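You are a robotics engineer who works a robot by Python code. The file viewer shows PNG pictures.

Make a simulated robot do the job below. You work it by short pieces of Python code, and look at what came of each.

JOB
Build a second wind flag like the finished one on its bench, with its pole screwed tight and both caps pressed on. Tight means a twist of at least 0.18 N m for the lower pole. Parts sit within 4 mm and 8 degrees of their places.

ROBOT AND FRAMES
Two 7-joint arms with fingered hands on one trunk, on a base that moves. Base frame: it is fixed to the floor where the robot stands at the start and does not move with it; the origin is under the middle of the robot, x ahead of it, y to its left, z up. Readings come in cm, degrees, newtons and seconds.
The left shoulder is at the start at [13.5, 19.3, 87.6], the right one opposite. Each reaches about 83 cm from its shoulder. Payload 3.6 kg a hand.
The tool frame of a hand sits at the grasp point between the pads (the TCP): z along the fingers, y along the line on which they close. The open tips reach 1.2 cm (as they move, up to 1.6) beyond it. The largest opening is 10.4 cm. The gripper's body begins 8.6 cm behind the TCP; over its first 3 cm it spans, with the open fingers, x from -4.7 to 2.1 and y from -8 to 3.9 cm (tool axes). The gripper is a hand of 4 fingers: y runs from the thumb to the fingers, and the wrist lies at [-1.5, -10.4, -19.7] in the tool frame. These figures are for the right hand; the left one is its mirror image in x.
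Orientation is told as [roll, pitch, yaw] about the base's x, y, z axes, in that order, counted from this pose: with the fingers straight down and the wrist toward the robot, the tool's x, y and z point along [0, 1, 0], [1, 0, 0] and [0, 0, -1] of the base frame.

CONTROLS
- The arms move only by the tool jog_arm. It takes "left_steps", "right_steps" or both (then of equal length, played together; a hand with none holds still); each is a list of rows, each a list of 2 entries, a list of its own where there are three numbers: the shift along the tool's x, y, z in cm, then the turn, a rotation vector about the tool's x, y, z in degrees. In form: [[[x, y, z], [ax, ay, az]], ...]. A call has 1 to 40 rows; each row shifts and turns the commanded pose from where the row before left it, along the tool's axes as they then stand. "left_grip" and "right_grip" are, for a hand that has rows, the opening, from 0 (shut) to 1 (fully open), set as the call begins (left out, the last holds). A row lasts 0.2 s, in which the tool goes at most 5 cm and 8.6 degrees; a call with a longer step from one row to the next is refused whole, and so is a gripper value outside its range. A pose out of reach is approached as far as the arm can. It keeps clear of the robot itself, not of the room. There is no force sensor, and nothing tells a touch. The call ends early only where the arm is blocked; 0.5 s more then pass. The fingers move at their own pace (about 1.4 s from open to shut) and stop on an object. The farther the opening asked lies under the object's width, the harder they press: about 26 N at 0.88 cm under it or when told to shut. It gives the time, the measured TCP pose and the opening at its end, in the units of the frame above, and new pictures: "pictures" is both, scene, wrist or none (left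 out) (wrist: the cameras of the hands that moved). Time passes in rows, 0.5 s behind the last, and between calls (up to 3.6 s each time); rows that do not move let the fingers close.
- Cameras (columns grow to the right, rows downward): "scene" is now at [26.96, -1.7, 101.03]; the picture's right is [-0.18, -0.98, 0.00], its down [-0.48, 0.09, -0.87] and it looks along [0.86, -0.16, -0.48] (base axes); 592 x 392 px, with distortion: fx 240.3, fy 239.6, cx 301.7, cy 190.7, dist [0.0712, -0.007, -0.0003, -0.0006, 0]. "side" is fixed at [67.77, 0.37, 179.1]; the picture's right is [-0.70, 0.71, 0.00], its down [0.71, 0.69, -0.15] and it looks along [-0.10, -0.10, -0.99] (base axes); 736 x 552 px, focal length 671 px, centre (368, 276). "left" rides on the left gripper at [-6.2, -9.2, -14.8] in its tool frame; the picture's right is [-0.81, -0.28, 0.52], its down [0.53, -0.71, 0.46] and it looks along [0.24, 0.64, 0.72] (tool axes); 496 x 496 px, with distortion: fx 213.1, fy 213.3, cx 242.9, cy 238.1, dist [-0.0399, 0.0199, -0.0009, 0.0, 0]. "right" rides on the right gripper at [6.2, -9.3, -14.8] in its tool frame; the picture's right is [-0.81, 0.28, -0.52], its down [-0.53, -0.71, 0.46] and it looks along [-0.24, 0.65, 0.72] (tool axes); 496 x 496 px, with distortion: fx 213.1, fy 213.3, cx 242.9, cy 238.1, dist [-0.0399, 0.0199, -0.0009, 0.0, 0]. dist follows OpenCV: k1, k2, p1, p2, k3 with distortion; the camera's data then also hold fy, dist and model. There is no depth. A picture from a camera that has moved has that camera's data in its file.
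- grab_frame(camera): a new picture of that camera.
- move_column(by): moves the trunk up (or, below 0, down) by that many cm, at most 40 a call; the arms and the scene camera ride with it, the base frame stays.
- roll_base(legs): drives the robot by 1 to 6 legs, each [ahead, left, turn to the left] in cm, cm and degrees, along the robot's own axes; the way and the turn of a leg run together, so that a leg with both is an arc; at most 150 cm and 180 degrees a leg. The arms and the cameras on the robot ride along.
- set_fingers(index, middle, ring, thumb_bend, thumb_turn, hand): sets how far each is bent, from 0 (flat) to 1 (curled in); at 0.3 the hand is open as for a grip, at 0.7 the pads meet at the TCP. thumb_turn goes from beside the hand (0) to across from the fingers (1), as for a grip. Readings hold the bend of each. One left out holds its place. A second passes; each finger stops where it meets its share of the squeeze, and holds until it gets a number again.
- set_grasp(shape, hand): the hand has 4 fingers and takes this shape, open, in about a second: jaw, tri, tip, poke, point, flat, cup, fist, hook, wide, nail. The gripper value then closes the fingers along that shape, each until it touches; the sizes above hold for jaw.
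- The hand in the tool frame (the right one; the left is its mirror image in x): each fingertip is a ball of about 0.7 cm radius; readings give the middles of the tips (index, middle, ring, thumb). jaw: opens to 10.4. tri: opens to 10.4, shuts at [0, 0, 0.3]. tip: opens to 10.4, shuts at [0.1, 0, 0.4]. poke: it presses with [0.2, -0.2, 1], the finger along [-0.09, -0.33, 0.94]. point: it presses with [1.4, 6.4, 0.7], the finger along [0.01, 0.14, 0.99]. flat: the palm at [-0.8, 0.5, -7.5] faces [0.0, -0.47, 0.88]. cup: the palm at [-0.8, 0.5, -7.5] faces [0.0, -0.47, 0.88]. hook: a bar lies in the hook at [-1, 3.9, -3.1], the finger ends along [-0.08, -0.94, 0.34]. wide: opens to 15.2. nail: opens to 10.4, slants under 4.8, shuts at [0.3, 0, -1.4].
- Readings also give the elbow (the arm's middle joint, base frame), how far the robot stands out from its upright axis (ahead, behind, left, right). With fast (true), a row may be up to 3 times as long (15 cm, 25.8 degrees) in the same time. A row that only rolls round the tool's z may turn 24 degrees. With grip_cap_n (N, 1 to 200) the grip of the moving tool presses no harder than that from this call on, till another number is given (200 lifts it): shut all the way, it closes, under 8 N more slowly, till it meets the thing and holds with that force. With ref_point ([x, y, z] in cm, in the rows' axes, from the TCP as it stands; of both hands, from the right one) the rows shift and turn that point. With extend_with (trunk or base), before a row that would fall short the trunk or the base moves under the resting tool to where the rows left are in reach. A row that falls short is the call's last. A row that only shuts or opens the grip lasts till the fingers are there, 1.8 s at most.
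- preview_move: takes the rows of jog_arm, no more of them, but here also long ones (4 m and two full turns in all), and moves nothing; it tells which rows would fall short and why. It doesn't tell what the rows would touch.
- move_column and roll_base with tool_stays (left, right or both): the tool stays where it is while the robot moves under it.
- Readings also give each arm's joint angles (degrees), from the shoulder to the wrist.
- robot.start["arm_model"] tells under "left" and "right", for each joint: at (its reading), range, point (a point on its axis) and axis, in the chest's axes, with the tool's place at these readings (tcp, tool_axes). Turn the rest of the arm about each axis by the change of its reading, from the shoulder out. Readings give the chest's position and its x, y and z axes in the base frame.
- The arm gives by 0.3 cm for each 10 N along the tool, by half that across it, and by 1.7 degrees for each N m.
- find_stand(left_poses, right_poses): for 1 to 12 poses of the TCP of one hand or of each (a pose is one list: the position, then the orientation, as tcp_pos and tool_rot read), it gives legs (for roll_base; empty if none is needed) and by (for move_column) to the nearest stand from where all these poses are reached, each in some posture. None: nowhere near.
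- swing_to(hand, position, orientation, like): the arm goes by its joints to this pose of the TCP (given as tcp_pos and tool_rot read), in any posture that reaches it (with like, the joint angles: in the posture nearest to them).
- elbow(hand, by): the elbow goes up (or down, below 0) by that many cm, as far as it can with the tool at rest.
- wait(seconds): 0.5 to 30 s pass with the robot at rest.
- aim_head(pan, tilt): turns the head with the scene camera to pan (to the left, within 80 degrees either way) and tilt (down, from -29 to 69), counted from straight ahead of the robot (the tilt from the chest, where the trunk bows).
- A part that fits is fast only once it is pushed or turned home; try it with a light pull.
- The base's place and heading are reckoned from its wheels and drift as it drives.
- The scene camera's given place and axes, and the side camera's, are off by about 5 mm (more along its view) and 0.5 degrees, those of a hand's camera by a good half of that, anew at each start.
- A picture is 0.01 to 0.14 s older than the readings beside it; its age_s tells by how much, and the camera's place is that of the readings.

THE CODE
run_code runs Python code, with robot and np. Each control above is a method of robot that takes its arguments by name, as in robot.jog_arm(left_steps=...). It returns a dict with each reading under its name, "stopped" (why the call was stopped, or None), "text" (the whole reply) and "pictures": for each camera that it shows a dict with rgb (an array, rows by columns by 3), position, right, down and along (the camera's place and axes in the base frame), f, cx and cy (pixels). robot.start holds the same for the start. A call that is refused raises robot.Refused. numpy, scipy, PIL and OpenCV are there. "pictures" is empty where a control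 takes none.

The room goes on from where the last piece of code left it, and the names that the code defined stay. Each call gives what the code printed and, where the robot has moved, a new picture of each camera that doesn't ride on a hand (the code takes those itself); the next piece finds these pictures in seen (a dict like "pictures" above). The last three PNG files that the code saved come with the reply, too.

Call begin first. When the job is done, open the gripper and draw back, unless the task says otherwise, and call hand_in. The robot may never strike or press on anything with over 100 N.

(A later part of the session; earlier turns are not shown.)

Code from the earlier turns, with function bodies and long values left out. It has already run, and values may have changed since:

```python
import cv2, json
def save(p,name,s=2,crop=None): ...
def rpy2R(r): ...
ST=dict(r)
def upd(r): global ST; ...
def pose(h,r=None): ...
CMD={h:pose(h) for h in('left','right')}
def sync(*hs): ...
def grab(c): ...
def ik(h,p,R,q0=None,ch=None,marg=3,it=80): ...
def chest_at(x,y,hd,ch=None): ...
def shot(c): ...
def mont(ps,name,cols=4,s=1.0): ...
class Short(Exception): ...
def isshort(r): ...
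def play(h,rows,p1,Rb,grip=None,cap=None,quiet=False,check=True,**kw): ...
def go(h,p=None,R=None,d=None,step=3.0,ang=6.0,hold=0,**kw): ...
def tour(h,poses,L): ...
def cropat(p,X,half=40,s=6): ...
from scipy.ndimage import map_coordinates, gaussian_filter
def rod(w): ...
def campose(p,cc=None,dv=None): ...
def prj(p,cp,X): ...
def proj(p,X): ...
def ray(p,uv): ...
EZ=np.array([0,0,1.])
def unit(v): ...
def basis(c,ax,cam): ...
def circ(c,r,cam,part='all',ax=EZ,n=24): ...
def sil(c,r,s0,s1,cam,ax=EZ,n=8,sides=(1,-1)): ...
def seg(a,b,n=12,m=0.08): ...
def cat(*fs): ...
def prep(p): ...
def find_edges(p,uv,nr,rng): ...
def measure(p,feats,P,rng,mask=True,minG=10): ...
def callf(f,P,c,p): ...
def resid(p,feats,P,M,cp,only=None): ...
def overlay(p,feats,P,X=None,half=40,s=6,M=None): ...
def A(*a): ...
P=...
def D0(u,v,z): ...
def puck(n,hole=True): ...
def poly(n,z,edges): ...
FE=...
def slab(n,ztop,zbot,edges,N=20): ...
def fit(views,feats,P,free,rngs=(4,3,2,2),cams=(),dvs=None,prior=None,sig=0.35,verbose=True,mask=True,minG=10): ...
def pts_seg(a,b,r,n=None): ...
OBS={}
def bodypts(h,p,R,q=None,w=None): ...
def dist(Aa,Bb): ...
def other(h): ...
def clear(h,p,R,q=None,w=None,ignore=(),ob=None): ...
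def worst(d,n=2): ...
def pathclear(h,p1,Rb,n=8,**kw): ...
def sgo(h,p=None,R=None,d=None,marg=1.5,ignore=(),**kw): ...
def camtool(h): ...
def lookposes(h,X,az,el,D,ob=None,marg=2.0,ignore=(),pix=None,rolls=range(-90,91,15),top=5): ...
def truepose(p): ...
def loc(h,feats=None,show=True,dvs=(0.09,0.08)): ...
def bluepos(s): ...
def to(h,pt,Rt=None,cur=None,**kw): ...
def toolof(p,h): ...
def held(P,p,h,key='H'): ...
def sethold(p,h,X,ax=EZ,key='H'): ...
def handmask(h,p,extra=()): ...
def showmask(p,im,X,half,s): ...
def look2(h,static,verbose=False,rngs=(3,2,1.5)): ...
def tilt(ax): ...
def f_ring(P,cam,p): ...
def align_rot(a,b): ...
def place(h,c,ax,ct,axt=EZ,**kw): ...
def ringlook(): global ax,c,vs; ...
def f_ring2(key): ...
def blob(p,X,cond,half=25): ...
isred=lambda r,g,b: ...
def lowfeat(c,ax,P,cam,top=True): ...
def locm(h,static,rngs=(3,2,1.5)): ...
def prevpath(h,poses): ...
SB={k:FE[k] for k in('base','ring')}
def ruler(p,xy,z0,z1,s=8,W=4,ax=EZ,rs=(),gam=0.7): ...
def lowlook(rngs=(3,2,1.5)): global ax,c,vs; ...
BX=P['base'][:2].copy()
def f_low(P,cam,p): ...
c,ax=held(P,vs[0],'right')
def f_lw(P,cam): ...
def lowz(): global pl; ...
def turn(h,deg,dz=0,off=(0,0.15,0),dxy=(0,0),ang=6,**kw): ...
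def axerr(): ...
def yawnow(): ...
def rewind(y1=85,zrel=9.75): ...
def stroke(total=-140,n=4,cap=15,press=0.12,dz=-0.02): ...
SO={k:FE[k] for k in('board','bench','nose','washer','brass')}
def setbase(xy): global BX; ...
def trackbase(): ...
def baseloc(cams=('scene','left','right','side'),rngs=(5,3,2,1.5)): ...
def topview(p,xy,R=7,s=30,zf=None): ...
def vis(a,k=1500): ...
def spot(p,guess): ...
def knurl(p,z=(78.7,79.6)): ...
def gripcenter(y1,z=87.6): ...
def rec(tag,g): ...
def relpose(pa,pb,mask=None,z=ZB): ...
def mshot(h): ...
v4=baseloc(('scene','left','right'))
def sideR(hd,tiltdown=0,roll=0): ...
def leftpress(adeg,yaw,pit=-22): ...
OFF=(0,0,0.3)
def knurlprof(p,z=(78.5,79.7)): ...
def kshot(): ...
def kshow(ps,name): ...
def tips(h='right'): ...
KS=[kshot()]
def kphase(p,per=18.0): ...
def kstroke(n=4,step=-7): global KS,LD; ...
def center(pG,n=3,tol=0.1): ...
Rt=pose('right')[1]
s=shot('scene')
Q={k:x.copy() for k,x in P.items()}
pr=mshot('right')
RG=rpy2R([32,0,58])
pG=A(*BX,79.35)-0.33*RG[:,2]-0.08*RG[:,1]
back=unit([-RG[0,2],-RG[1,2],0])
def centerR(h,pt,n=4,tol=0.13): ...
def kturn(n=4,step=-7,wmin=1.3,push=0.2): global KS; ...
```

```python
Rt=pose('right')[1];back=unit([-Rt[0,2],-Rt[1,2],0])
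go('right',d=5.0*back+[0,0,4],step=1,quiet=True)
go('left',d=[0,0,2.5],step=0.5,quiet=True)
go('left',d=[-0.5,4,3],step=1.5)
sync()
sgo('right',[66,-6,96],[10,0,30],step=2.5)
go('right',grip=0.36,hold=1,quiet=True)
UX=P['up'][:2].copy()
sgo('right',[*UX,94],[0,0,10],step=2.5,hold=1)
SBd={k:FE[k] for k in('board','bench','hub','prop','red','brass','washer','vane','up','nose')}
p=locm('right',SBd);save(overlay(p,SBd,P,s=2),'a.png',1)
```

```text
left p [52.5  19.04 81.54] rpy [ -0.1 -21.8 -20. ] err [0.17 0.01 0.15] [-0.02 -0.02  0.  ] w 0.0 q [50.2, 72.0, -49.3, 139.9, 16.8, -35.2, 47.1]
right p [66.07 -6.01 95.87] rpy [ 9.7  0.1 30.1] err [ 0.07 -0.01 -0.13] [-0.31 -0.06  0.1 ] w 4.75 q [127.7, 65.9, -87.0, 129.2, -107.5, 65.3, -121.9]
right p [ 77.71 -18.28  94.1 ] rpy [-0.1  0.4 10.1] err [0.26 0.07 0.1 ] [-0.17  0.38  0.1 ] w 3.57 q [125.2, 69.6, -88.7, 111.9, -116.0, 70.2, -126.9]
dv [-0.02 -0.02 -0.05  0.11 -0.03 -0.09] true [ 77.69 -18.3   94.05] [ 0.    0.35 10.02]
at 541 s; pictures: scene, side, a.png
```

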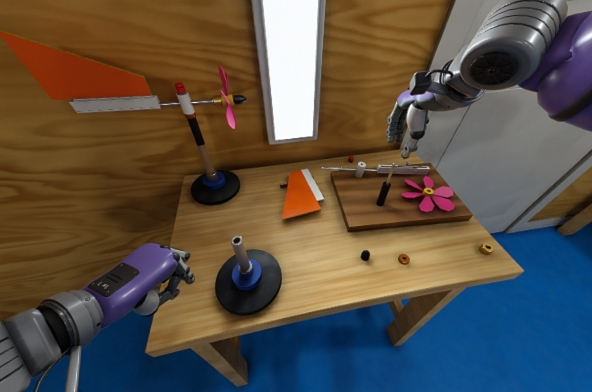

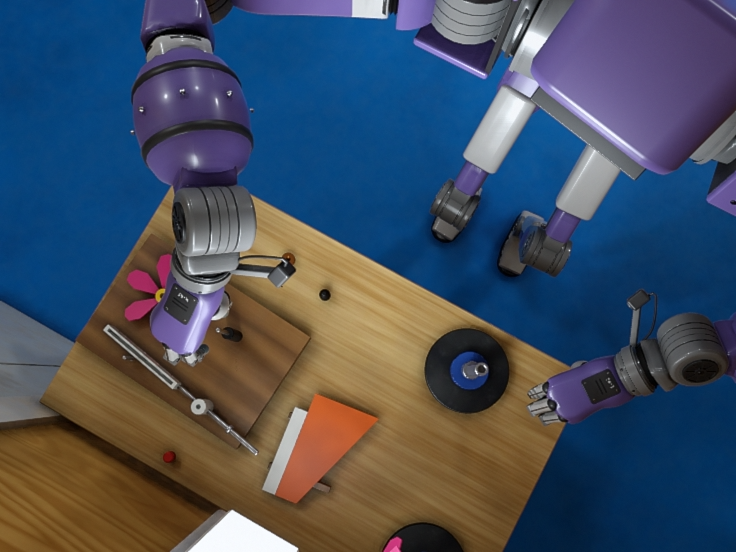

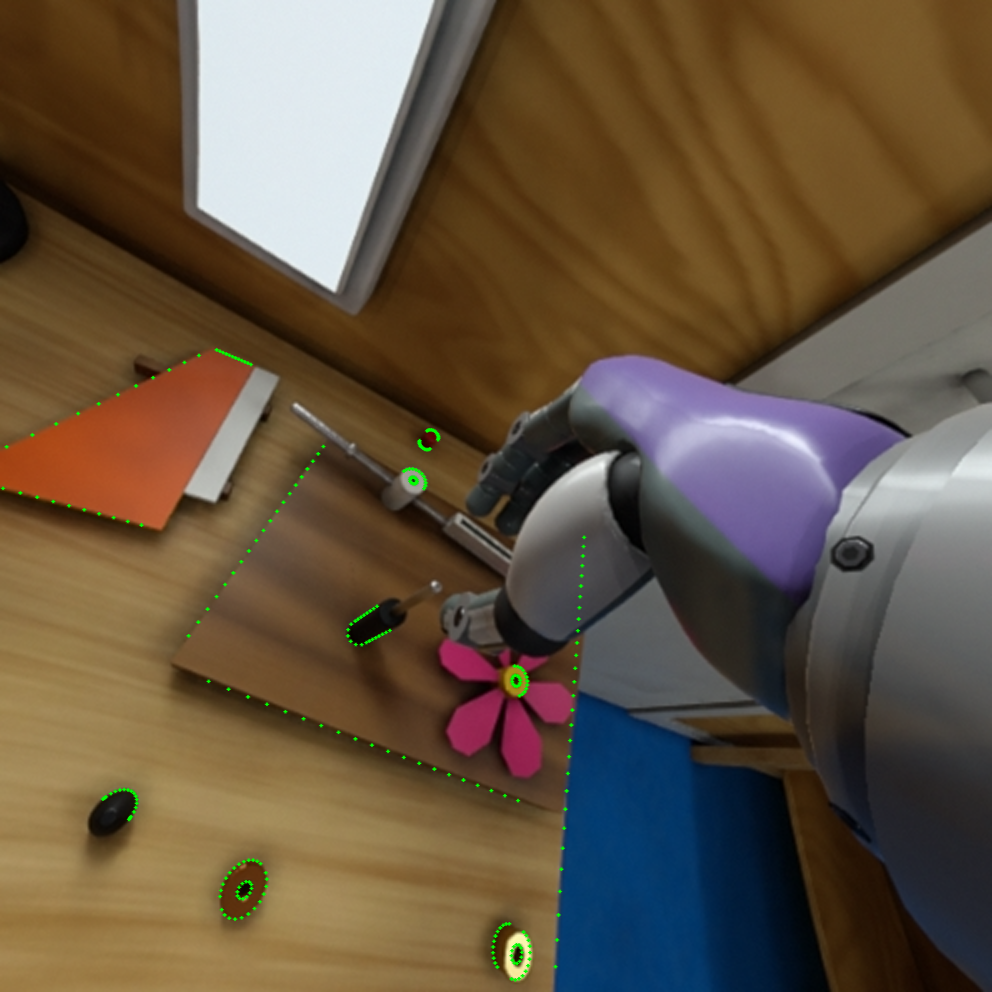

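```python
Rg=rpy2R([0,0,10]);tgt=A(*UX,83.15)-Rg@A(0.05,0.1,0)
to('right',tgt+[0,0,2.2],Rg,cur=truepose(p),step=1.2,hold=1)
p=locm('right',SBd)
to('right',tgt,Rg,cur=truepose(p),step=0.6,hold=1)
p=locm('right',SBd);print(tgt)
if np.linalg.norm((truepose(p)[0]-tgt)[:2])>0.12: to('right',tgt,cur=truepose(p),hold=1);p=locm('right',SBd)
P['upd']=A(0.85,7.0,0.3,6.1,0.45,1.8)  # r, length, pin r, pin length, spigot r, spigot length
def upfeat(c,ax,P,cam,own=False):
    r,L,rp,Lp,rs,Ls=P['upd']
    if own: return cat(sil(c,r,0.3,3.6,cam,ax,10),circ(c,r,cam,'near',ax,20),sil(c,rp,L+1.0,L+2.6,cam,ax,5))
    return cat(sil(c,r,0.3,4.8,cam,ax,12),sil(c,rp,L+1.0,L+4.5,cam,ax,8),circ(c,r,cam,'near',ax,12))
i1=overlay(p,{'u':lambda P,cam:upfeat(A(*UX,76.62),EZ,P,cam,True)},P,tgt,60,4)
go('right',grip=0.0,cap=5,hold=1,quiet=True);go('right',grip=0.0,cap=11,hold=2);print(tips())
p=locm('right',SBd);sethold(p,'right',[*UX,76.62])
def f_up(P,cam,p):
    c,ax=held(P,p,'right');return upfeat(c,ax,P,cam,p['cam']=='right')
i2=overlay(p,{'u':f_up},P,tgt,60,4)
go('right',d=[0,0,1.0],step=0.25,hold=1);print(tips())
p=locm('right',SBd);i3=overlay(p,{'u':f_up},P,tgt,60,4);mont([i1,i2,i3],'a.png')
```

```text
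right p [ 77.26 -18.4   85.28] rpy [-0.3  0.  10.2] err [ 0.15  0.06 -0.02] [-0.35  0.29  0.21] w 3.57 q [116.8, 70.5, -92.7, 113.0, -126.4, 61.4, -120.8]
dv [ 0.04 -0.02  0.01 -0.02 -0.07  0.01] true [ 77.3  -18.42  85.29] [-0.34 -0.06 10.21]
right p [ 77.26 -18.4   83.27] rpy [ 0.2  0.1 10.2] err [0.09 0.06 0.11] [-0.2   0.35  0.43] w 3.57 q [114.2, 69.9, -93.3, 112.0, -128.9, 58.9, -119.1]
dv [-0.07  0.11 -0.02  0.05  0.08  0.06] true [ 77.19 -18.29  83.25] [ 0.27  0.17 10.26]
[ 77.36 -18.42  83.15]
right p [ 77.47 -18.62  83.25] rpy [ 0.2  0.1 10.2] err [ 0.12 -0.03  0.19] [-0.2   0.35  0.43] w 3.57 q [114.1, 69.8, -93.3, 111.3, -128.8, 58.5, -119.5]
dv [-0.08 -0.02  0.06 -0.08 -0.05 -0.03] true [ 77.39 -18.64  83.31] [ 0.11  0.07 10.17]
right p [ 77.48 -18.62  83.24] rpy [ 0.2  0.1 10.2] err [ 0.13 -0.03  0.18] [-0.2   0.35  0.43] w 0.73 q [114.1, 69.8, -93.3, 111.3, -128.8, 58.5, -119.5]
idx [1.05 0.93 0.48] mid [-0.92  0.8   0.27] th [-0.16 -1.69  0.26]
dv [-0.05 -0.02  0.06 -0.1  -0.01 -0.04] true [ 77.43 -18.64  83.3 ] [ 0.1   0.11 10.16]
right p [ 77.56 -18.64  84.23] rpy [ 0.2  0.  10.2] err [ 0.21 -0.05  0.17] [-0.18  0.26  0.43] w 0.55 q [114.9, 70.1, -92.6, 111.8, -127.7, 59.6, -120.2]
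idx [0.86 0.98 0.48] mid [-0.87  0.69  0.4 ] th [ 0.04 -1.62  0.32]
dv [ 0.06 -0.12 -0.01 -0.03 -0.07  0.01] true [ 77.62 -18.76  84.22] [ 0.16 -0.06 10.21]
at 549 s; pictures: scene, side, a.png
```

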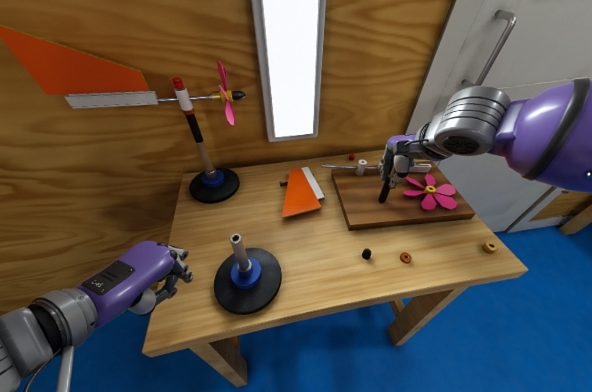

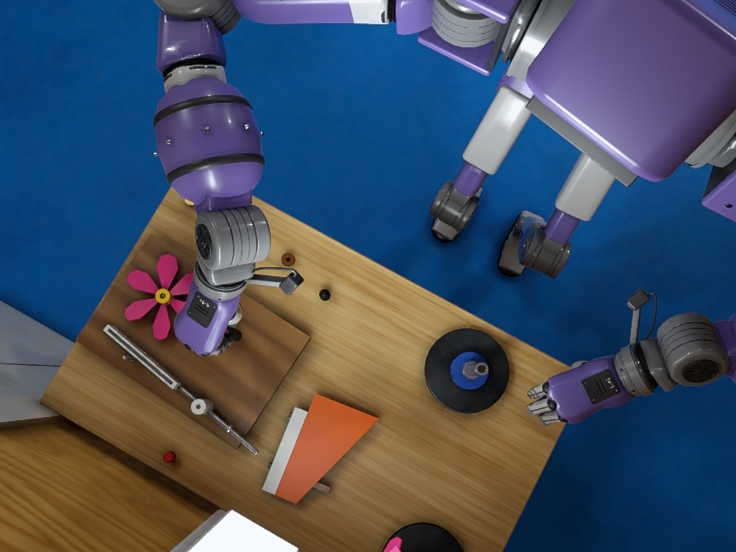

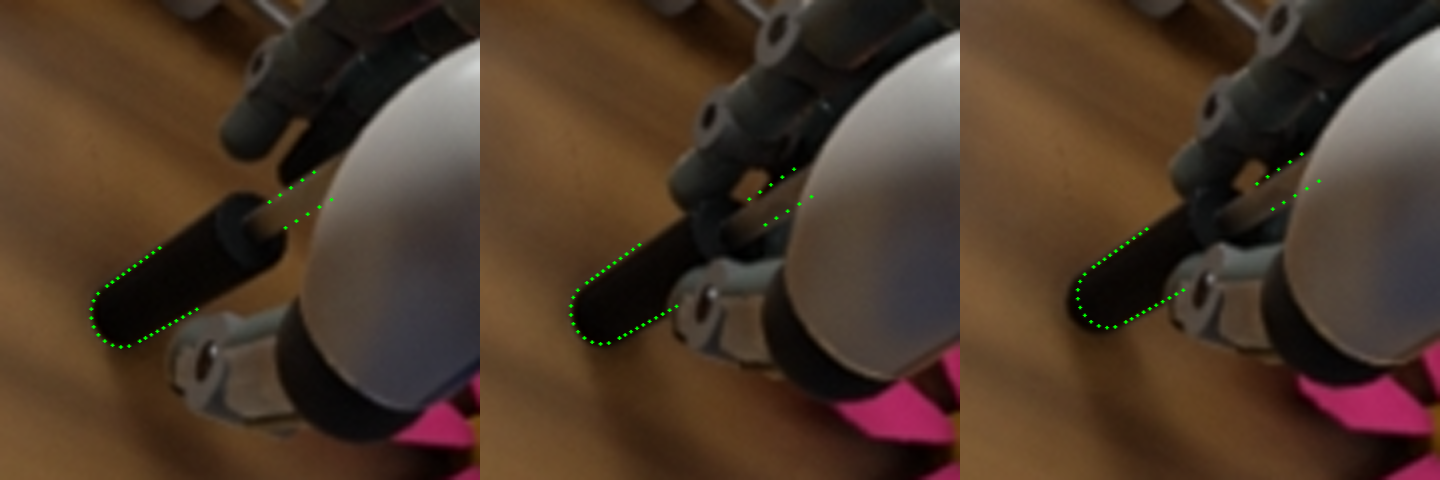

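```python
s=shot('scene');fit([s],SBd,P,[],rngs=(3,2,1.5),dvs=(0.15,0.15),verbose=False);l=mshot('left');print(proj(l,[*UX,80]))
r1=[ruler(s,UX,74,91,8,3,rs=(0.85,)),ruler(l,UX,74,91,8,3,rs=(0.85,)),ruler(p,UX,74,91,8,3,rs=(0.85,))]
go('right',d=[-0.1,0.1,1.0],step=0.25,hold=1);print(tips())
p=locm('right',SBd);s=shot('scene');fit([s],SBd,P,[],rngs=(3,2,1.5),dvs=(0.15,0.15),verbose=False);l=mshot('left')
mont(r1+[ruler(v,UX,74,91,8,3,rs=(0.85,)) for v in(s,l,p)],'a.png',6)
```

```text
[338.57 107.34]
right p [ 77.26 -18.4   85.22] rpy [ 0.2  0.  10.2] err [0.01 0.09 0.16] [-0.18  0.26  0.43] w 0.55 q [115.8, 70.4, -91.9, 112.6, -126.5, 61.0, -120.7]
idx [1.02 0.82 0.49] mid [-0.82  0.71  0.42] th [ 0.04 -1.62  0.32]
dv [-0.16  0.01  0.02  0.04  0.04 -0.01] true [ 77.1  -18.39  85.24] [ 0.24  0.03 10.19]
at 550 s; pictures: scene, side, a.png
```

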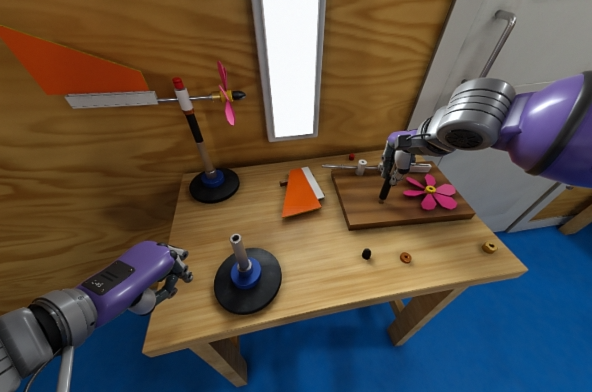

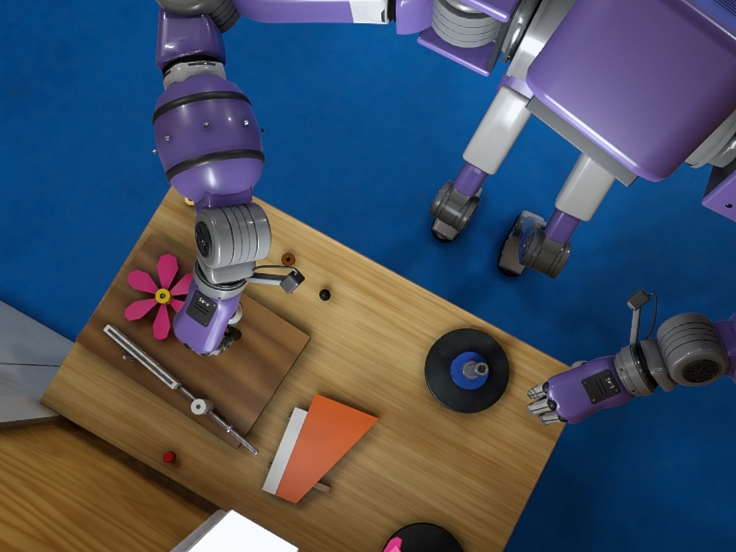

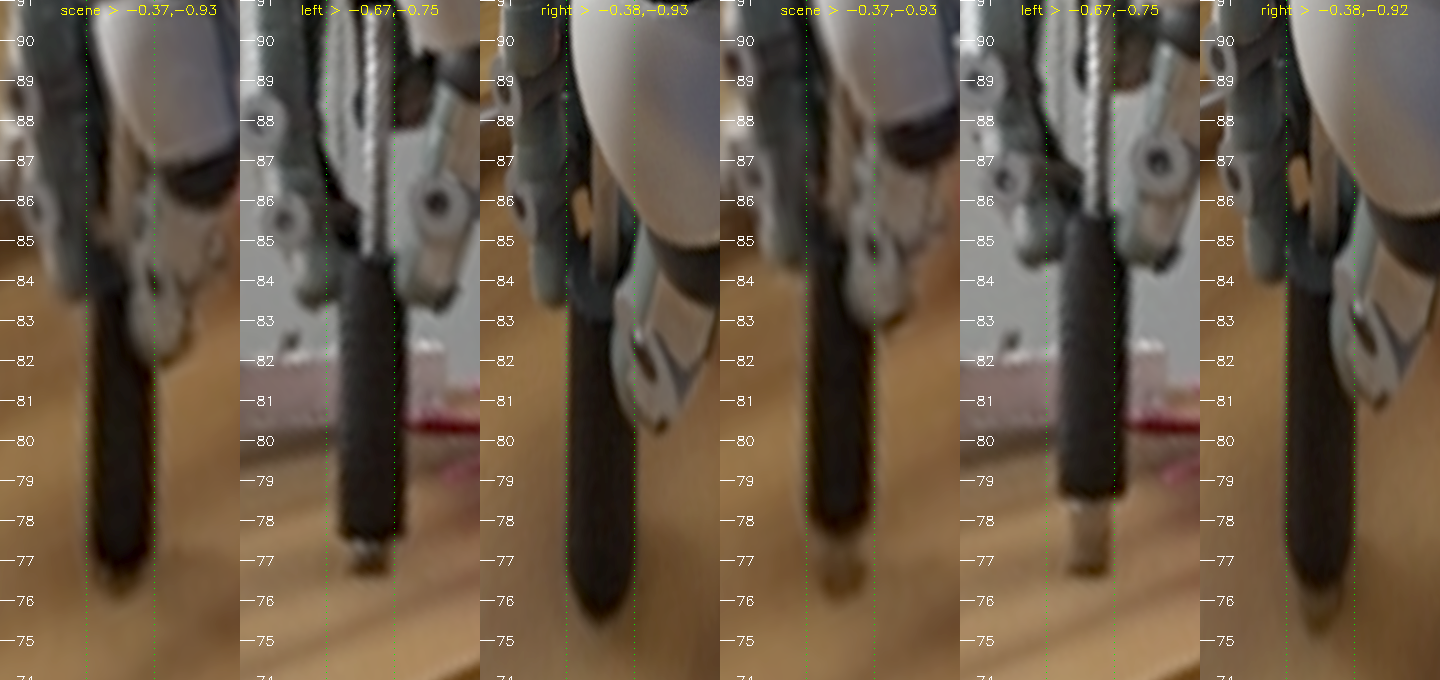

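```python
go('right',d=[0,0,1.5],step=0.3,quiet=True);go('right',d=[0,0,8],step=1.5,hold=1);print(tips())
OBS.pop('up');SBd.pop('up')
ps=A(*BX,98);Rs=rpy2R([0,0,60]);q,e=ik('right',ps,Rs);print(q,e)
ob=np.vstack([bodypts('right',ps,Rs,q,3.0),pts_seg([*BX,78],[*BX,104],1.2)])
for az,el,D_ in((130,5,17),(150,5,17),(130,15,17),(110,10,18),(150,15,15)):
    print(az,el,D_);o=lookposes('left',[*BX,90],az,el,D_,ob=ob,top=2,marg=2.5)
```

```text
right p [ 77.54 -18.53  94.68] rpy [ 0.2  0.1 10.2] err [ 0.29 -0.04  0.12] [-0.2   0.35  0.43] w 0.54 q [125.4, 70.4, -86.2, 112.3, -114.8, 71.6, -127.9]
idx [0.92 0.94 0.51] mid [-0.93  0.71  0.36] th [ 0.14 -1.54  0.26]
[ 129.8    32.59  -82.61  126.17 -107.73   72.59 -125.47] 0.0007518950150356314
130 5 17
[61.73 16.8  84.74] [-42.49 -36.51  -2.63] [('other', 6.2), ('stud', 6.5)] [ 74.  64. -73. 112.  43.  10.  50.] (0.55, -0.1)
[62.71 17.34 87.11] [-27.6  -46.53 -13.89] [('other', 7.1), ('stud', 7.5)] [ 71.  64. -65. 113.  34.  10.  45.] (0.55, -0.1)
150 5 17
[59.16 18.31 84.74] [-42.49 -36.51  17.37] [('other', 6.2), ('stud', 6.5)] [ 28.  51. -25. 127.  -5. -15.  81.] (0.55, -0.1)
[59.64 20.16 86.38] [-66.03 -31.76  43.04] [('bench', 6.3), ('other', 7.8)] [ 17.  32. -12. 126. -16. -11.  93.] (0.75, 0.25)
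130 15 17
[61.16 17.48 85.07] [-34.05 -29.44  -7.24] [('other', 6.3), ('stud', 6.6)] [ 85.  67. -80. 117.  67.  -2.  30.] (0.55, -0.1)
[62.4  17.71 87.36] [-20.11 -38.18 -18.95] [('other', 6.8), ('stud', 7.5)] [ 89.  67. -81. 117.  57.   1.  28.] (0.55, -0.1)
110 10 18
[63.15 15.85 85.06] [-38.1  -33.05 -25.14] [('other', 6.5), ('stud', 6.8)] [ 71.  52. -53.  96. 136. -37. -49.] (0.55, -0.1)
[63.99 18.42 83.5 ] [  3.56 -24.04 -57.44] [('other', 7.5), ('stud', 7.8)] [ 91.  56. -72. 101. 116. -35. -57.] (0.3, -0.55)
150 15 15
[60.06 17.79 84.55] [-34.05 -29.44  12.76] [('other', 5.9), ('stud', 6.2)] [ 41.  56. -35. 130.   7. -29.  75.] (0.55, -0.1)
[61.14 18.43 86.85] [-20.11 -38.18   1.05] [('other', 6.3), ('stud', 6.9)] [ 45.  57. -37. 131.   4. -28.  66.] (0.55, -0.1)
at 553 s; pictures: scene, side
```

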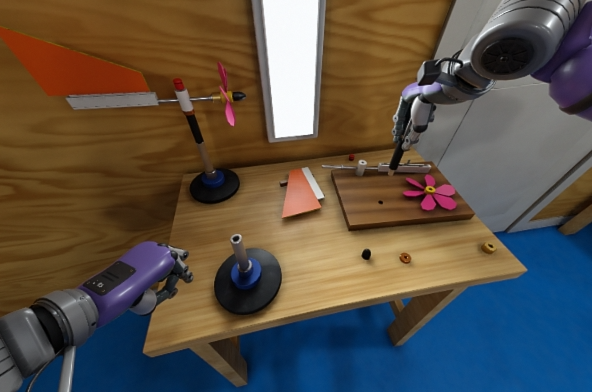

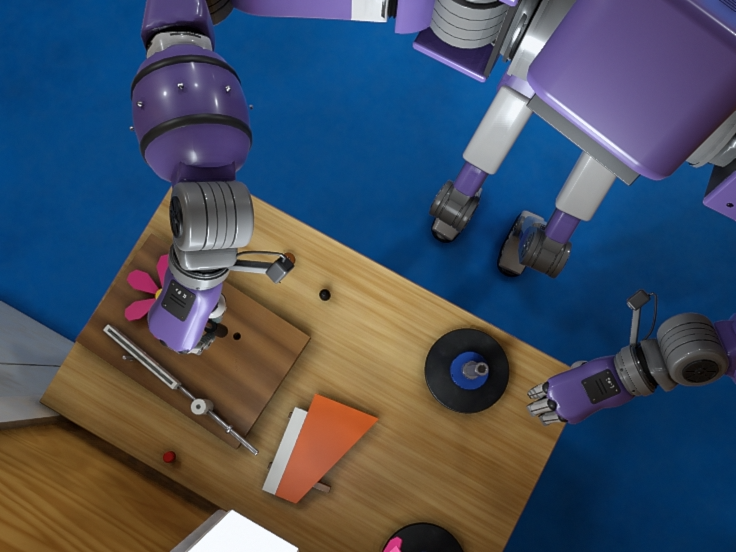

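```python
sgo('left',[58,20,83],[0,-23,-40],step=2,quiet=True)
sgo('left',[63.5,18.4,83.5],[3.5,-24,-57],step=2,hold=1)
sgo('right',[66,-3,101],[0,0,35],step=2.5,quiet=True)
sgo('right',[*BX,99.8],[0,0,60],step=2,hold=1)
P['lowz']=A(78.05)
def f_lowS(P,cam,p):
    c=A(*P['base'][:2],P['lowz'][0]);r,L,rf,hf,rb=P['lowd']
    F=[sil(c,r,3.0,L-0.5,cam,EZ,16),sil(c,rf,0.5,hf-0.3,cam,EZ,4)]
    return cat(*F)
FE['lowS']=f_lowS
SB={k:FE[k] for k in('base','ring','lowS')}
vs=look2('right',SB)
mont([overlay(v,{'u':f_up,**SB},P,s=2) for v in vs],'a.png',2,0.9)
mont([ruler(v,BX,85,101,10,3,rs=(0.5,0.87)) for v in vs],'b.png')
```

```text
left p [63.48 18.39 83.59] rpy [  3.4 -24.2 -57.2] err [-0.02 -0.01  0.09] [-0.22 -0.03 -0.24] w 0.0 q [84.7, 55.7, -64.1, 102.6, 111.1, -38.1, -53.6]
right p [56.38 10.32 99.83] rpy [-0.1  0.3 60.3] err [0.22 0.08 0.03] [-0.31  0.06  0.3 ] w 0.51 q [129.4, 32.0, -79.8, 125.0, -105.7, 74.7, -127.2]
dv [ 0.06 -0.15 -0.09 -0.02 -0.06  0.  ] [ 0.03 -0.09  0.08  0.01 -0.04  0.01]
at 560 s; pictures: scene, side, a.png, b.png
```

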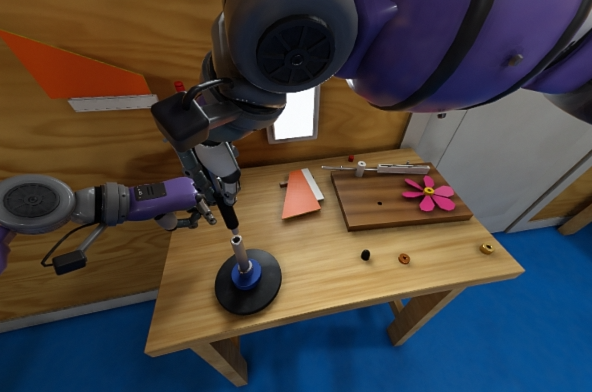

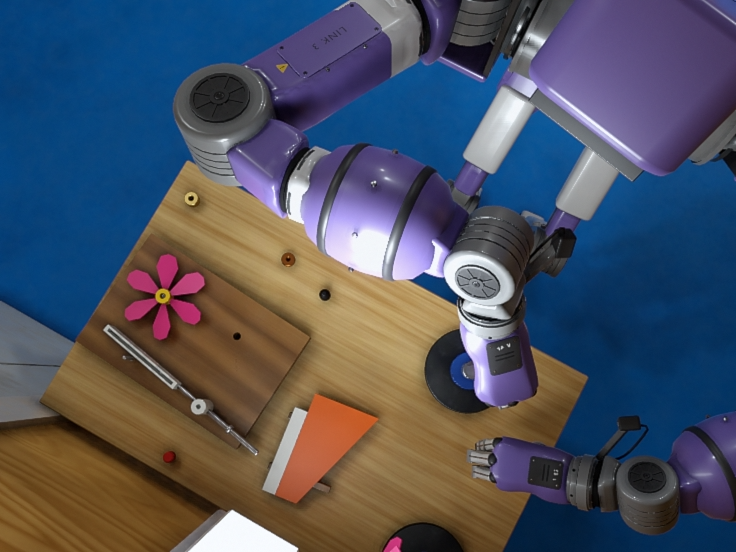

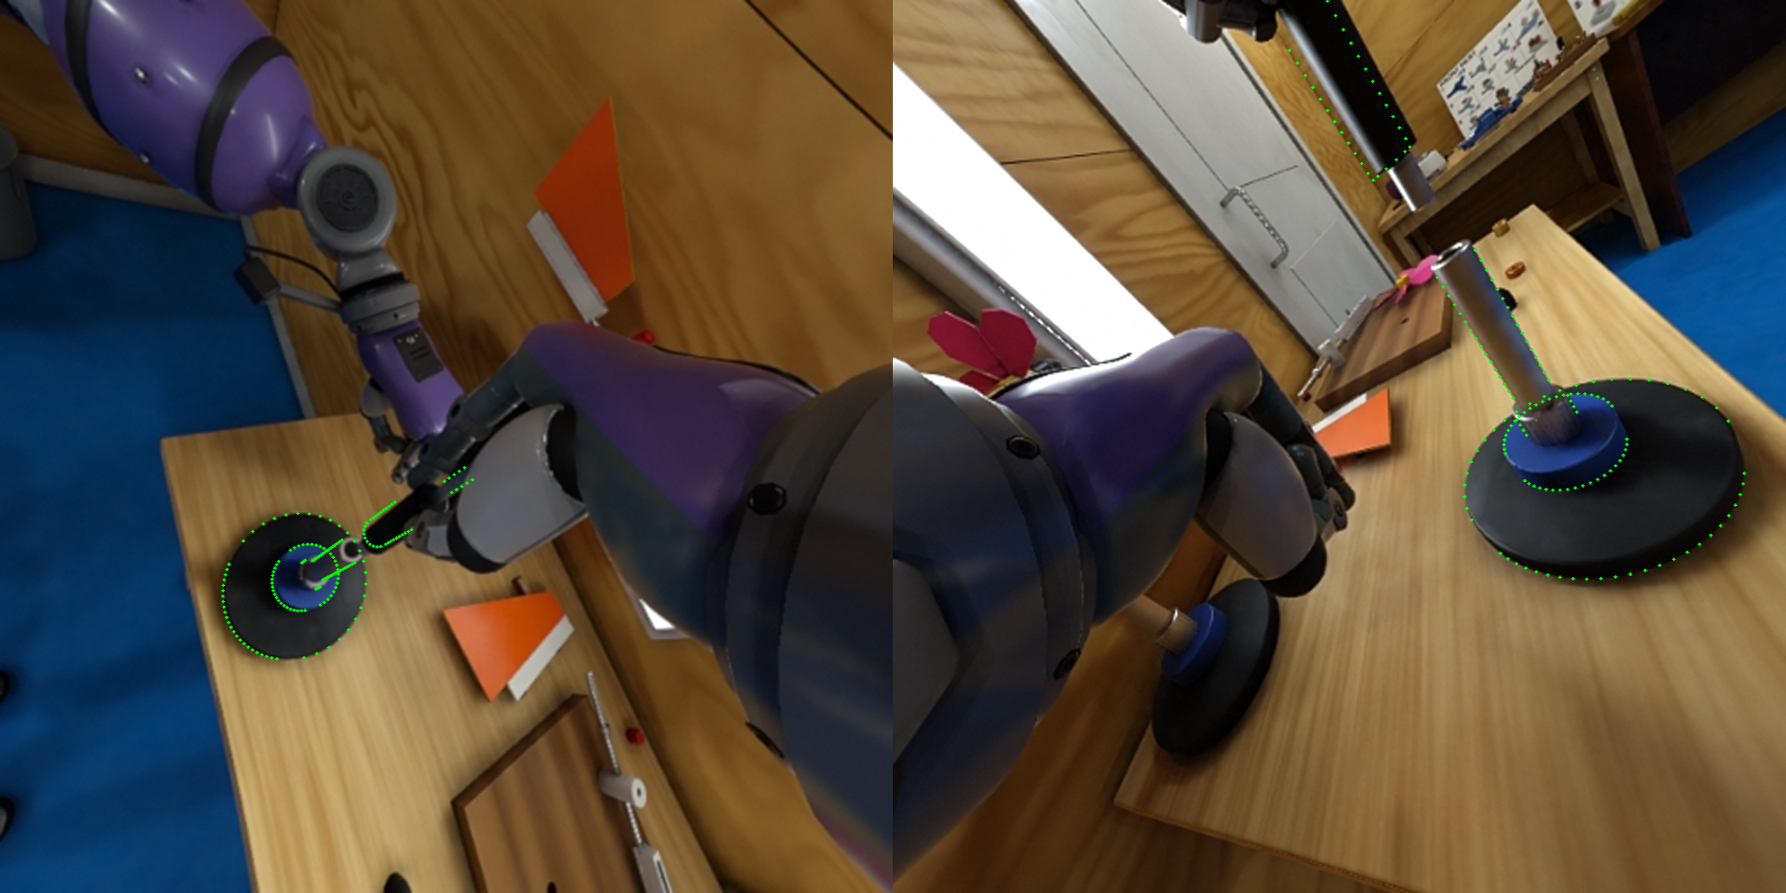

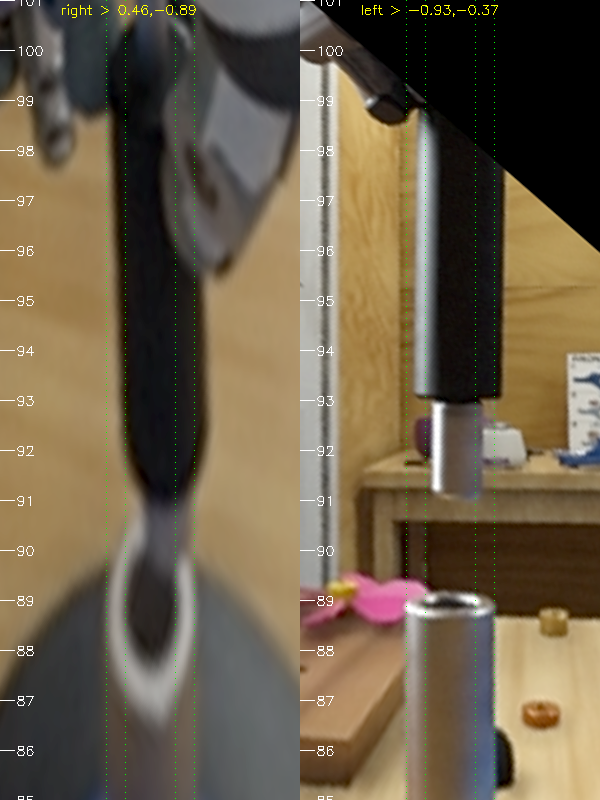

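```python
P['upd']=A(0.86,7.0,0.3,6.1,0.5,1.95)
def upfeat(c,ax,P,cam,own=False):
    r,L,rp,Lp,rs,Ls=P['upd']
    if own: return cat(sil(c,r,0.3,3.0,cam,ax,10),circ(c,r,cam,'near',ax,20),sil(c,rp,L+1.2,L+2.4,cam,ax,5))
    return cat(sil(c,r,0.3,5.0,cam,ax,14),sil(c,rs,-Ls+0.3,-0.3,cam,ax,6),circ(c,r,cam,'near',ax,12))
ZL=88.95
def uplook(rngs=(3,2,1.5)):
    global vs,c,ax
    vs=look2('right',SB);vs[0]['mask'][:]=0
    s=fit(vs,{'r':f_up},P,['H'],rngs=rngs,prior={'H':[.5,.5,.3,4,4]});c,ax=held(P,vs[0],'right');tip=c-ax*P['upd'][5];print('H',P['H'],'tip off',tip-A(*BX,ZL),'tilt',tilt(ax))
    return tip
tip=uplook((5,4,3,2,1.5))
place('right',tip,ax,[*BX,ZL+0.8],step=0.5,hold=1);tip=uplook()
place('right',tip,ax,[*BX,ZL+0.35],step=0.5,hold=1);tip=uplook()
mont([overlay(v,{'u':f_up,**SB},P,c+EZ*1,70,4) for v in vs],'a.png')
mont([ruler(v,BX,85,99,10,3,rs=(0.5,0.87)) for v in vs],'b.png')
```

```text
dv [ 0.06 -0.14 -0.09 -0.02 -0.05  0.  ] [ 0.03 -0.09  0.09  0.01 -0.03  0.01]
rng 1.5 n 63 med|r| 0.206 frac>1px 0.14
H [ 0.14 -0.33  6.75  4.47  0.62] tip off [-0.1  -0.45  2.1 ] tilt [2.63 3.87]
right p [55.8  10.09 98.49] rpy [-0.2 -4.2 60.3] err [-0.06 -0.01 -0.03] [-0.33  0.35  0.3 ] w 0.5 q [126.6, 34.6, -80.7, 130.1, -113.0, 72.1, -123.7]
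dv [-0.07 -0.18 -0.01 -0.01  0.01 -0.  ] [ 0.03 -0.08  0.1   0.01 -0.04  0.01]
rng 1.5 n 84 med|r| 0.374 frac>1px 0.14
H [-0.09 -0.25  6.76  2.02 -2.13] tip off [-0.1  -0.15  0.82] tilt [-3.23 -0.77]
right p [56.46 10.38 98.  ] rpy [ 1.9 -2.1 60.3] err [ 0.02  0.01 -0.05] [-0.32 -0.02  0.43] w 0.5 q [125.8, 34.4, -80.6, 126.9, -109.9, 71.0, -126.4]
dv [-0.04 -0.07  0.02  0.04 -0.01  0.  ] [ 0.03 -0.09  0.1   0.01 -0.03  0.01]
rng 1.5 n 79 med|r| 0.185 frac>1px 0.11
H [-0.13 -0.32  6.69  2.26 -1.59] tip off [0.14 0.06 0.41] tilt [ 0.2 -0.1]
at 562 s; pictures: scene, side, a.png, b.png
```

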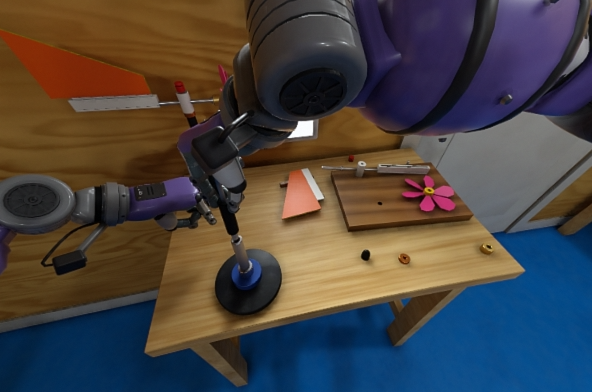

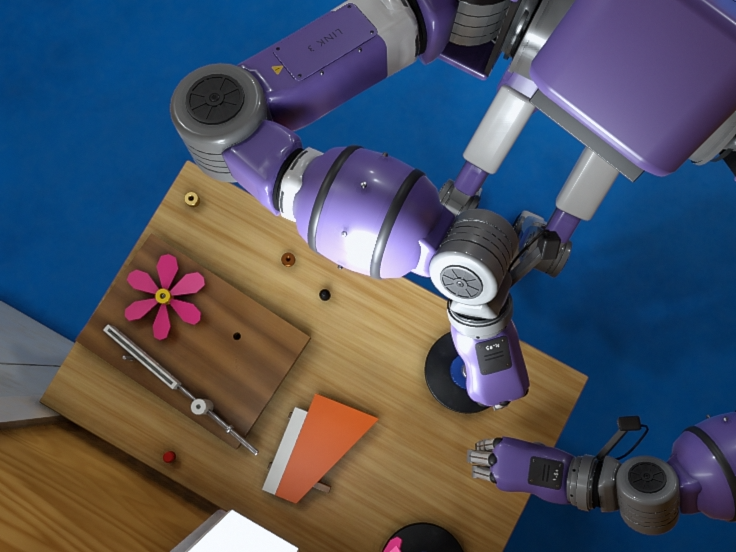

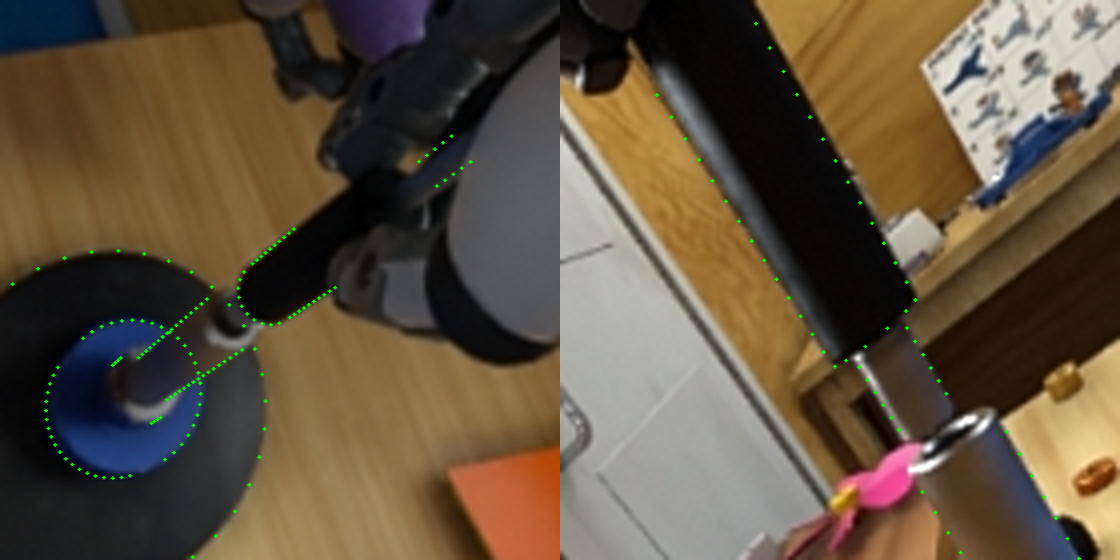

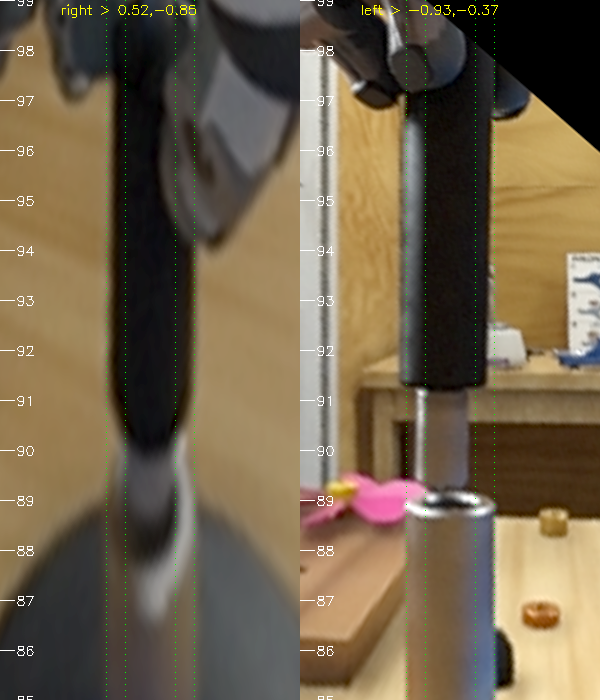

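```python
def lat(p,c0,ax,s0,s1,r,W=0.45,dr=0.09):
    """sideways offset of a cylinder (radius r) from the line c0+s*ax, s0..s1, as this camera sees it"""
    cp=campose(p);c0=A(*c0);u,w,D=basis(c0,ax,cp[0]);ys=np.arange(-r-W-0.4,r+W+0.4,0.01);ss=np.linspace(s0,s1,25)
    X=c0+ss[:,None,None]*ax+ys[None,:,None]*w;uv=prj(p,cp,X.reshape(-1,3)).reshape(len(ss),len(ys),2).astype(np.float32)
    im=cv2.remap(p['rgb'].astype(np.float32),uv[...,0],uv[...,1],cv2.INTER_CUBIC);im=gaussian_filter(im,(1.5,3,0))
    g=np.sqrt(np.linalg.norm(np.gradient(im,axis=1),axis=2)).mean(0);best=(-1,0,0)
    for rr in np.arange(r-dr,r+dr+1e-6,0.01):
        os_=np.arange(-W,W,0.005);v=np.interp(os_-rr,ys,g)*np.interp(os_+rr,ys,g);i=v.argmax()
        if v[i]>best[0]: best=(v[i],os_[i],rr)
    return best[1],w,best[2]
def solve2(ms):
    return np.linalg.lstsq(np.array([m[1] for m in ms]),np.array([m[0] for m in ms]),rcond=1e-3)[0]
def upoff(zt):
    o=A(*BX,0);ms=[]
    for v in vs:
        a=lat(v,o,EZ,*( (83,86.5) if v['cam']=='right' else (85.5,88.3)),0.88);b=lat(v,o,EZ,zt+2.1,zt+3.6,0.86);b2=lat(v,o,EZ,zt+3.8,zt+(5 if v['cam']=='right' else 6.5),0.86)
        print(v['cam'],'lower %.3f r %.2f | upper foot %.3f r %.2f | upper higher %.3f r %.2f'%(a[0],a[2],b[0],b[2],b2[0],b2[2]));ms.append((b[0]-a[0],a[1]))
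    e=solve2(ms);print('offset',e);return e
for i in range(4):
    e=upoff(tip[2])
    if np.linalg.norm(e)<0.04: break
    go('right',d=-0.8*e,hold=1,quiet=True);tip=uplook()
mont([ruler(v,BX,85,99,10,3,rs=(0.5,0.87)) for v in vs],'b.png')
```

```text
right lower 0.010 r 0.90 | upper foot 0.020 r 0.86 | upper higher 0.040 r 0.85
left lower -0.010 r 0.89 | upper foot -0.140 r 0.89 | upper higher -0.120 r 0.91
offset [0.12 0.06 0.  ]
dv [-0.05 -0.04 -0.05  0.06  0.01  0.  ] [ 0.03 -0.08  0.09  0.01 -0.03  0.01]
rng 1.5 n 83 med|r| 0.117 frac>1px 0.01
H [-0.1  -0.15  6.69  0.41 -1.7 ] tip off [0.06 0.11 0.37] tilt [-0.79 -1.67]
right lower 0.000 r 0.90 | upper foot -0.010 r 0.86 | upper higher 0.020 r 0.86
left lower 0.000 r 0.89 | upper foot -0.040 r 0.89 | upper higher -0.070 r 0.95
offset [0.03 0.03 0.  ]
dv [-0.05 -0.04 -0.04  0.06  0.01  0.  ] [ 0.03 -0.08  0.09  0.02 -0.04  0.01]
rng 1.5 n 84 med|r| 0.114 frac>1px 0.02
H [-0.1  -0.16  6.69  0.32 -1.74] tip off [0.06 0.12 0.38] tilt [-0.88 -1.73]
right lower 0.010 r 0.90 | upper foot -0.010 r 0.86 | upper higher 0.010 r 0.86
left lower -0.010 r 0.89 | upper foot -0.070 r 0.92 | upper higher -0.070 r 0.95
offset [0.04 0.05 0.  ]
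dv [-0.1  -0.14 -0.05  0.03  0.03  0.  ] [ 0.03 -0.08  0.09  0.01 -0.03  0.01]
rng 1.5 n 82 med|r| 0.131 frac>1px 0.04
H [-0.01 -0.12  6.68  0.33 -1.74] tip off [0.06 0.12 0.48] tilt [-0.84 -1.69]
right lower 0.000 r 0.90 | upper foot -0.020 r 0.86 | upper higher 0.000 r 0.86
left lower -0.010 r 0.89 | upper foot -0.090 r 0.93 | upper higher -0.070 r 0.95
offset [0.06 0.06 0.  ]
dv [-0.01 -0.06 -0.05  0.05 -0.01  0.  ] [ 0.03 -0.08  0.09  0.01 -0.03  0.01]
rng 1.5 n 86 med|r| 0.140 frac>1px 0.06
H [ 0.08 -0.1   6.68  0.35 -1.65] tip off [-0.04  0.12  0.48] tilt [-0.8  -1.74]
at 564 s; pictures: scene, side, b.png
```

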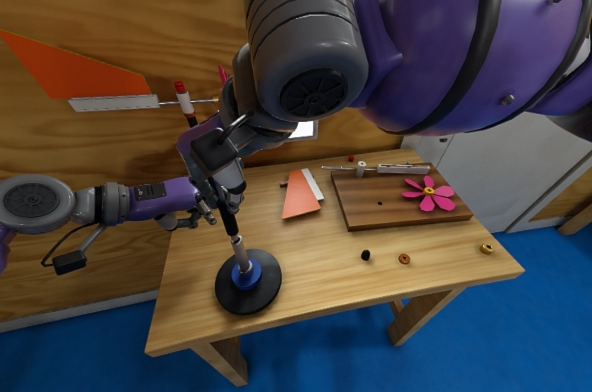

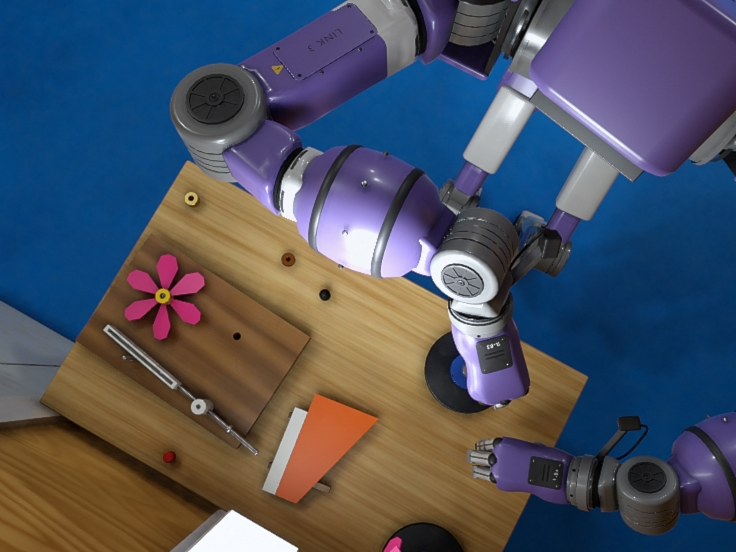

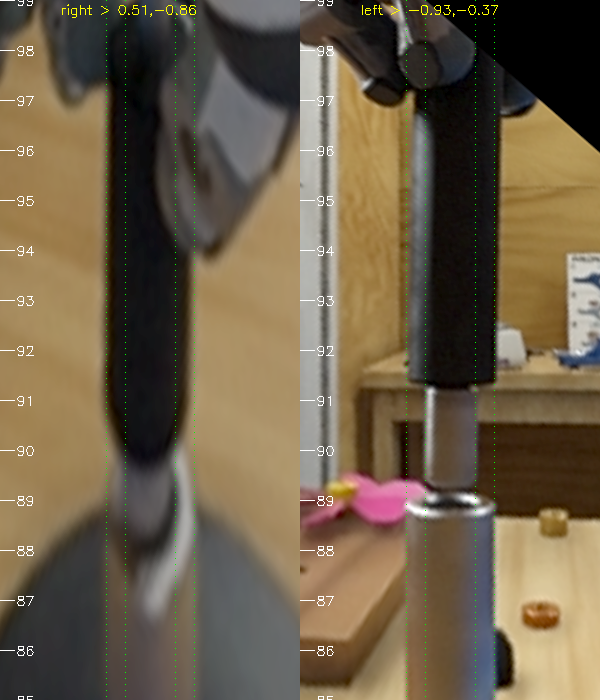

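```python
go('right',d=[0.02,-0.03,-0.9],step=0.15,hold=1);print(tips());tip=uplook()
mont([ruler(v,BX,85,99,10,3,rs=(0.5,0.87)) for v in vs],'b.png')
```

```text
right p [56.22 10.18 97.26] rpy [ 1.9 -2.1 60.3] err [-0.04  0.    0.11] [-0.32 -0.02  0.43] w 0.5 q [124.8, 34.7, -81.2, 127.9, -111.6, 70.8, -125.5]
idx [0.87 0.83 0.55] mid [-0.9   0.79  0.36] th [-0.02 -1.55  0.29]
dv [-0.11 -0.1  -0.03  0.01  0.01  0.  ] [ 0.03 -0.08  0.09  0.01 -0.03  0.01]
rng 1.5 n 82 med|r| 0.191 frac>1px 0.07
H [-0.19 -0.17  6.79  0.24 -2.52] tip off [ 0.01 -0.02 -0.46] tilt [-1.6  -1.36]
at 566 s; pictures: scene, side, b.png
```

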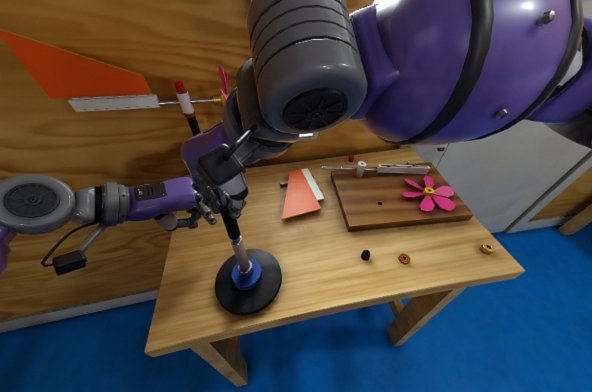

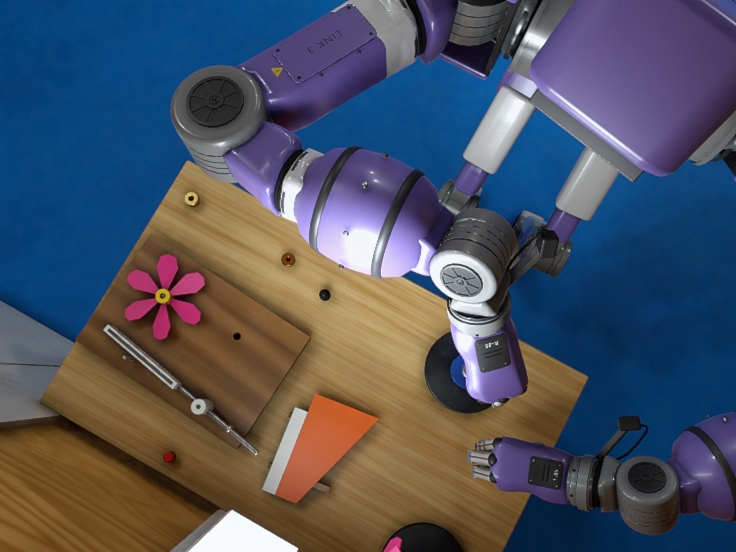

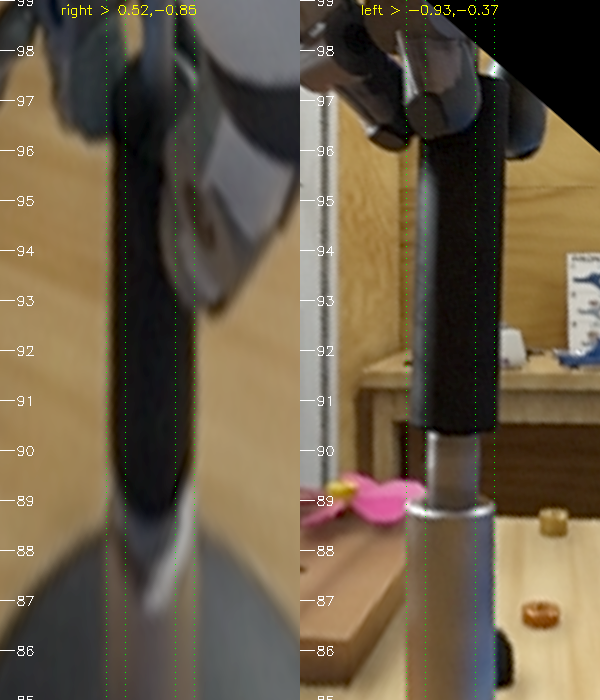

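```python
go('right',d=[0.17,0.13,-0.1],hold=1,quiet=True)
go('right',d=[0,0,-1.0],step=0.15,hold=1);print(tips());tip=uplook();r1=ruler(vs[1],BX,85,99,10,3,rs=(0.5,0.87))
go('right',d=[0,0,-0.55],step=0.15,hold=1);print(tips());tip=uplook()
mont([r1]+[ruler(v,BX,85,99,10,3,rs=(0.5,0.87)) for v in vs],'b.png')
```

```text
right p [56.43 10.28 96.01] rpy [ 1.9 -2.1 60.3] err [-0.   -0.03 -0.04] [-0.32 -0.02  0.43] w 0.5 q [123.4, 34.8, -82.1, 127.7, -113.4, 70.0, -125.8]
idx [0.87 0.83 0.55] mid [-0.9   0.79  0.36] th [-0.02 -1.55  0.29]
dv [-0.1   0.05 -0.08  0.02 -0.    0.  ] [ 0.03 -0.08  0.09  0.01 -0.04  0.01]
rng 1.5 n 70 med|r| 0.267 frac>1px 0.06
H [-0.21 -0.36  6.95  0.35 -1.85] tip off [ 0.14  0.06 -1.93] tilt [-0.97 -1.61]
right p [56.36 10.24 95.63] rpy [ 2.  -2.3 60.2] err [-0.07 -0.07  0.13] [-0.1  -0.03  0.33] w 0.45 q [122.9, 34.8, -82.4, 128.0, -114.4, 69.8, -125.3]
idx [0.87 0.83 0.55] mid [-0.9   0.79  0.36] th [-0.13 -1.5   0.29]
dv [-0.08 -0.12 -0.04 -0.   -0.01  0.  ] [ 0.03 -0.09  0.1   0.02 -0.04  0.01]
rng 1.5 n 64 med|r| 0.211 frac>1px 0.05
H [-0.07 -0.18  6.72  0.61 -1.25] tip off [ 0.03  0.11 -2.03] tilt [-0.35 -1.88]
at 570 s; pictures: scene, side, b.png
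```

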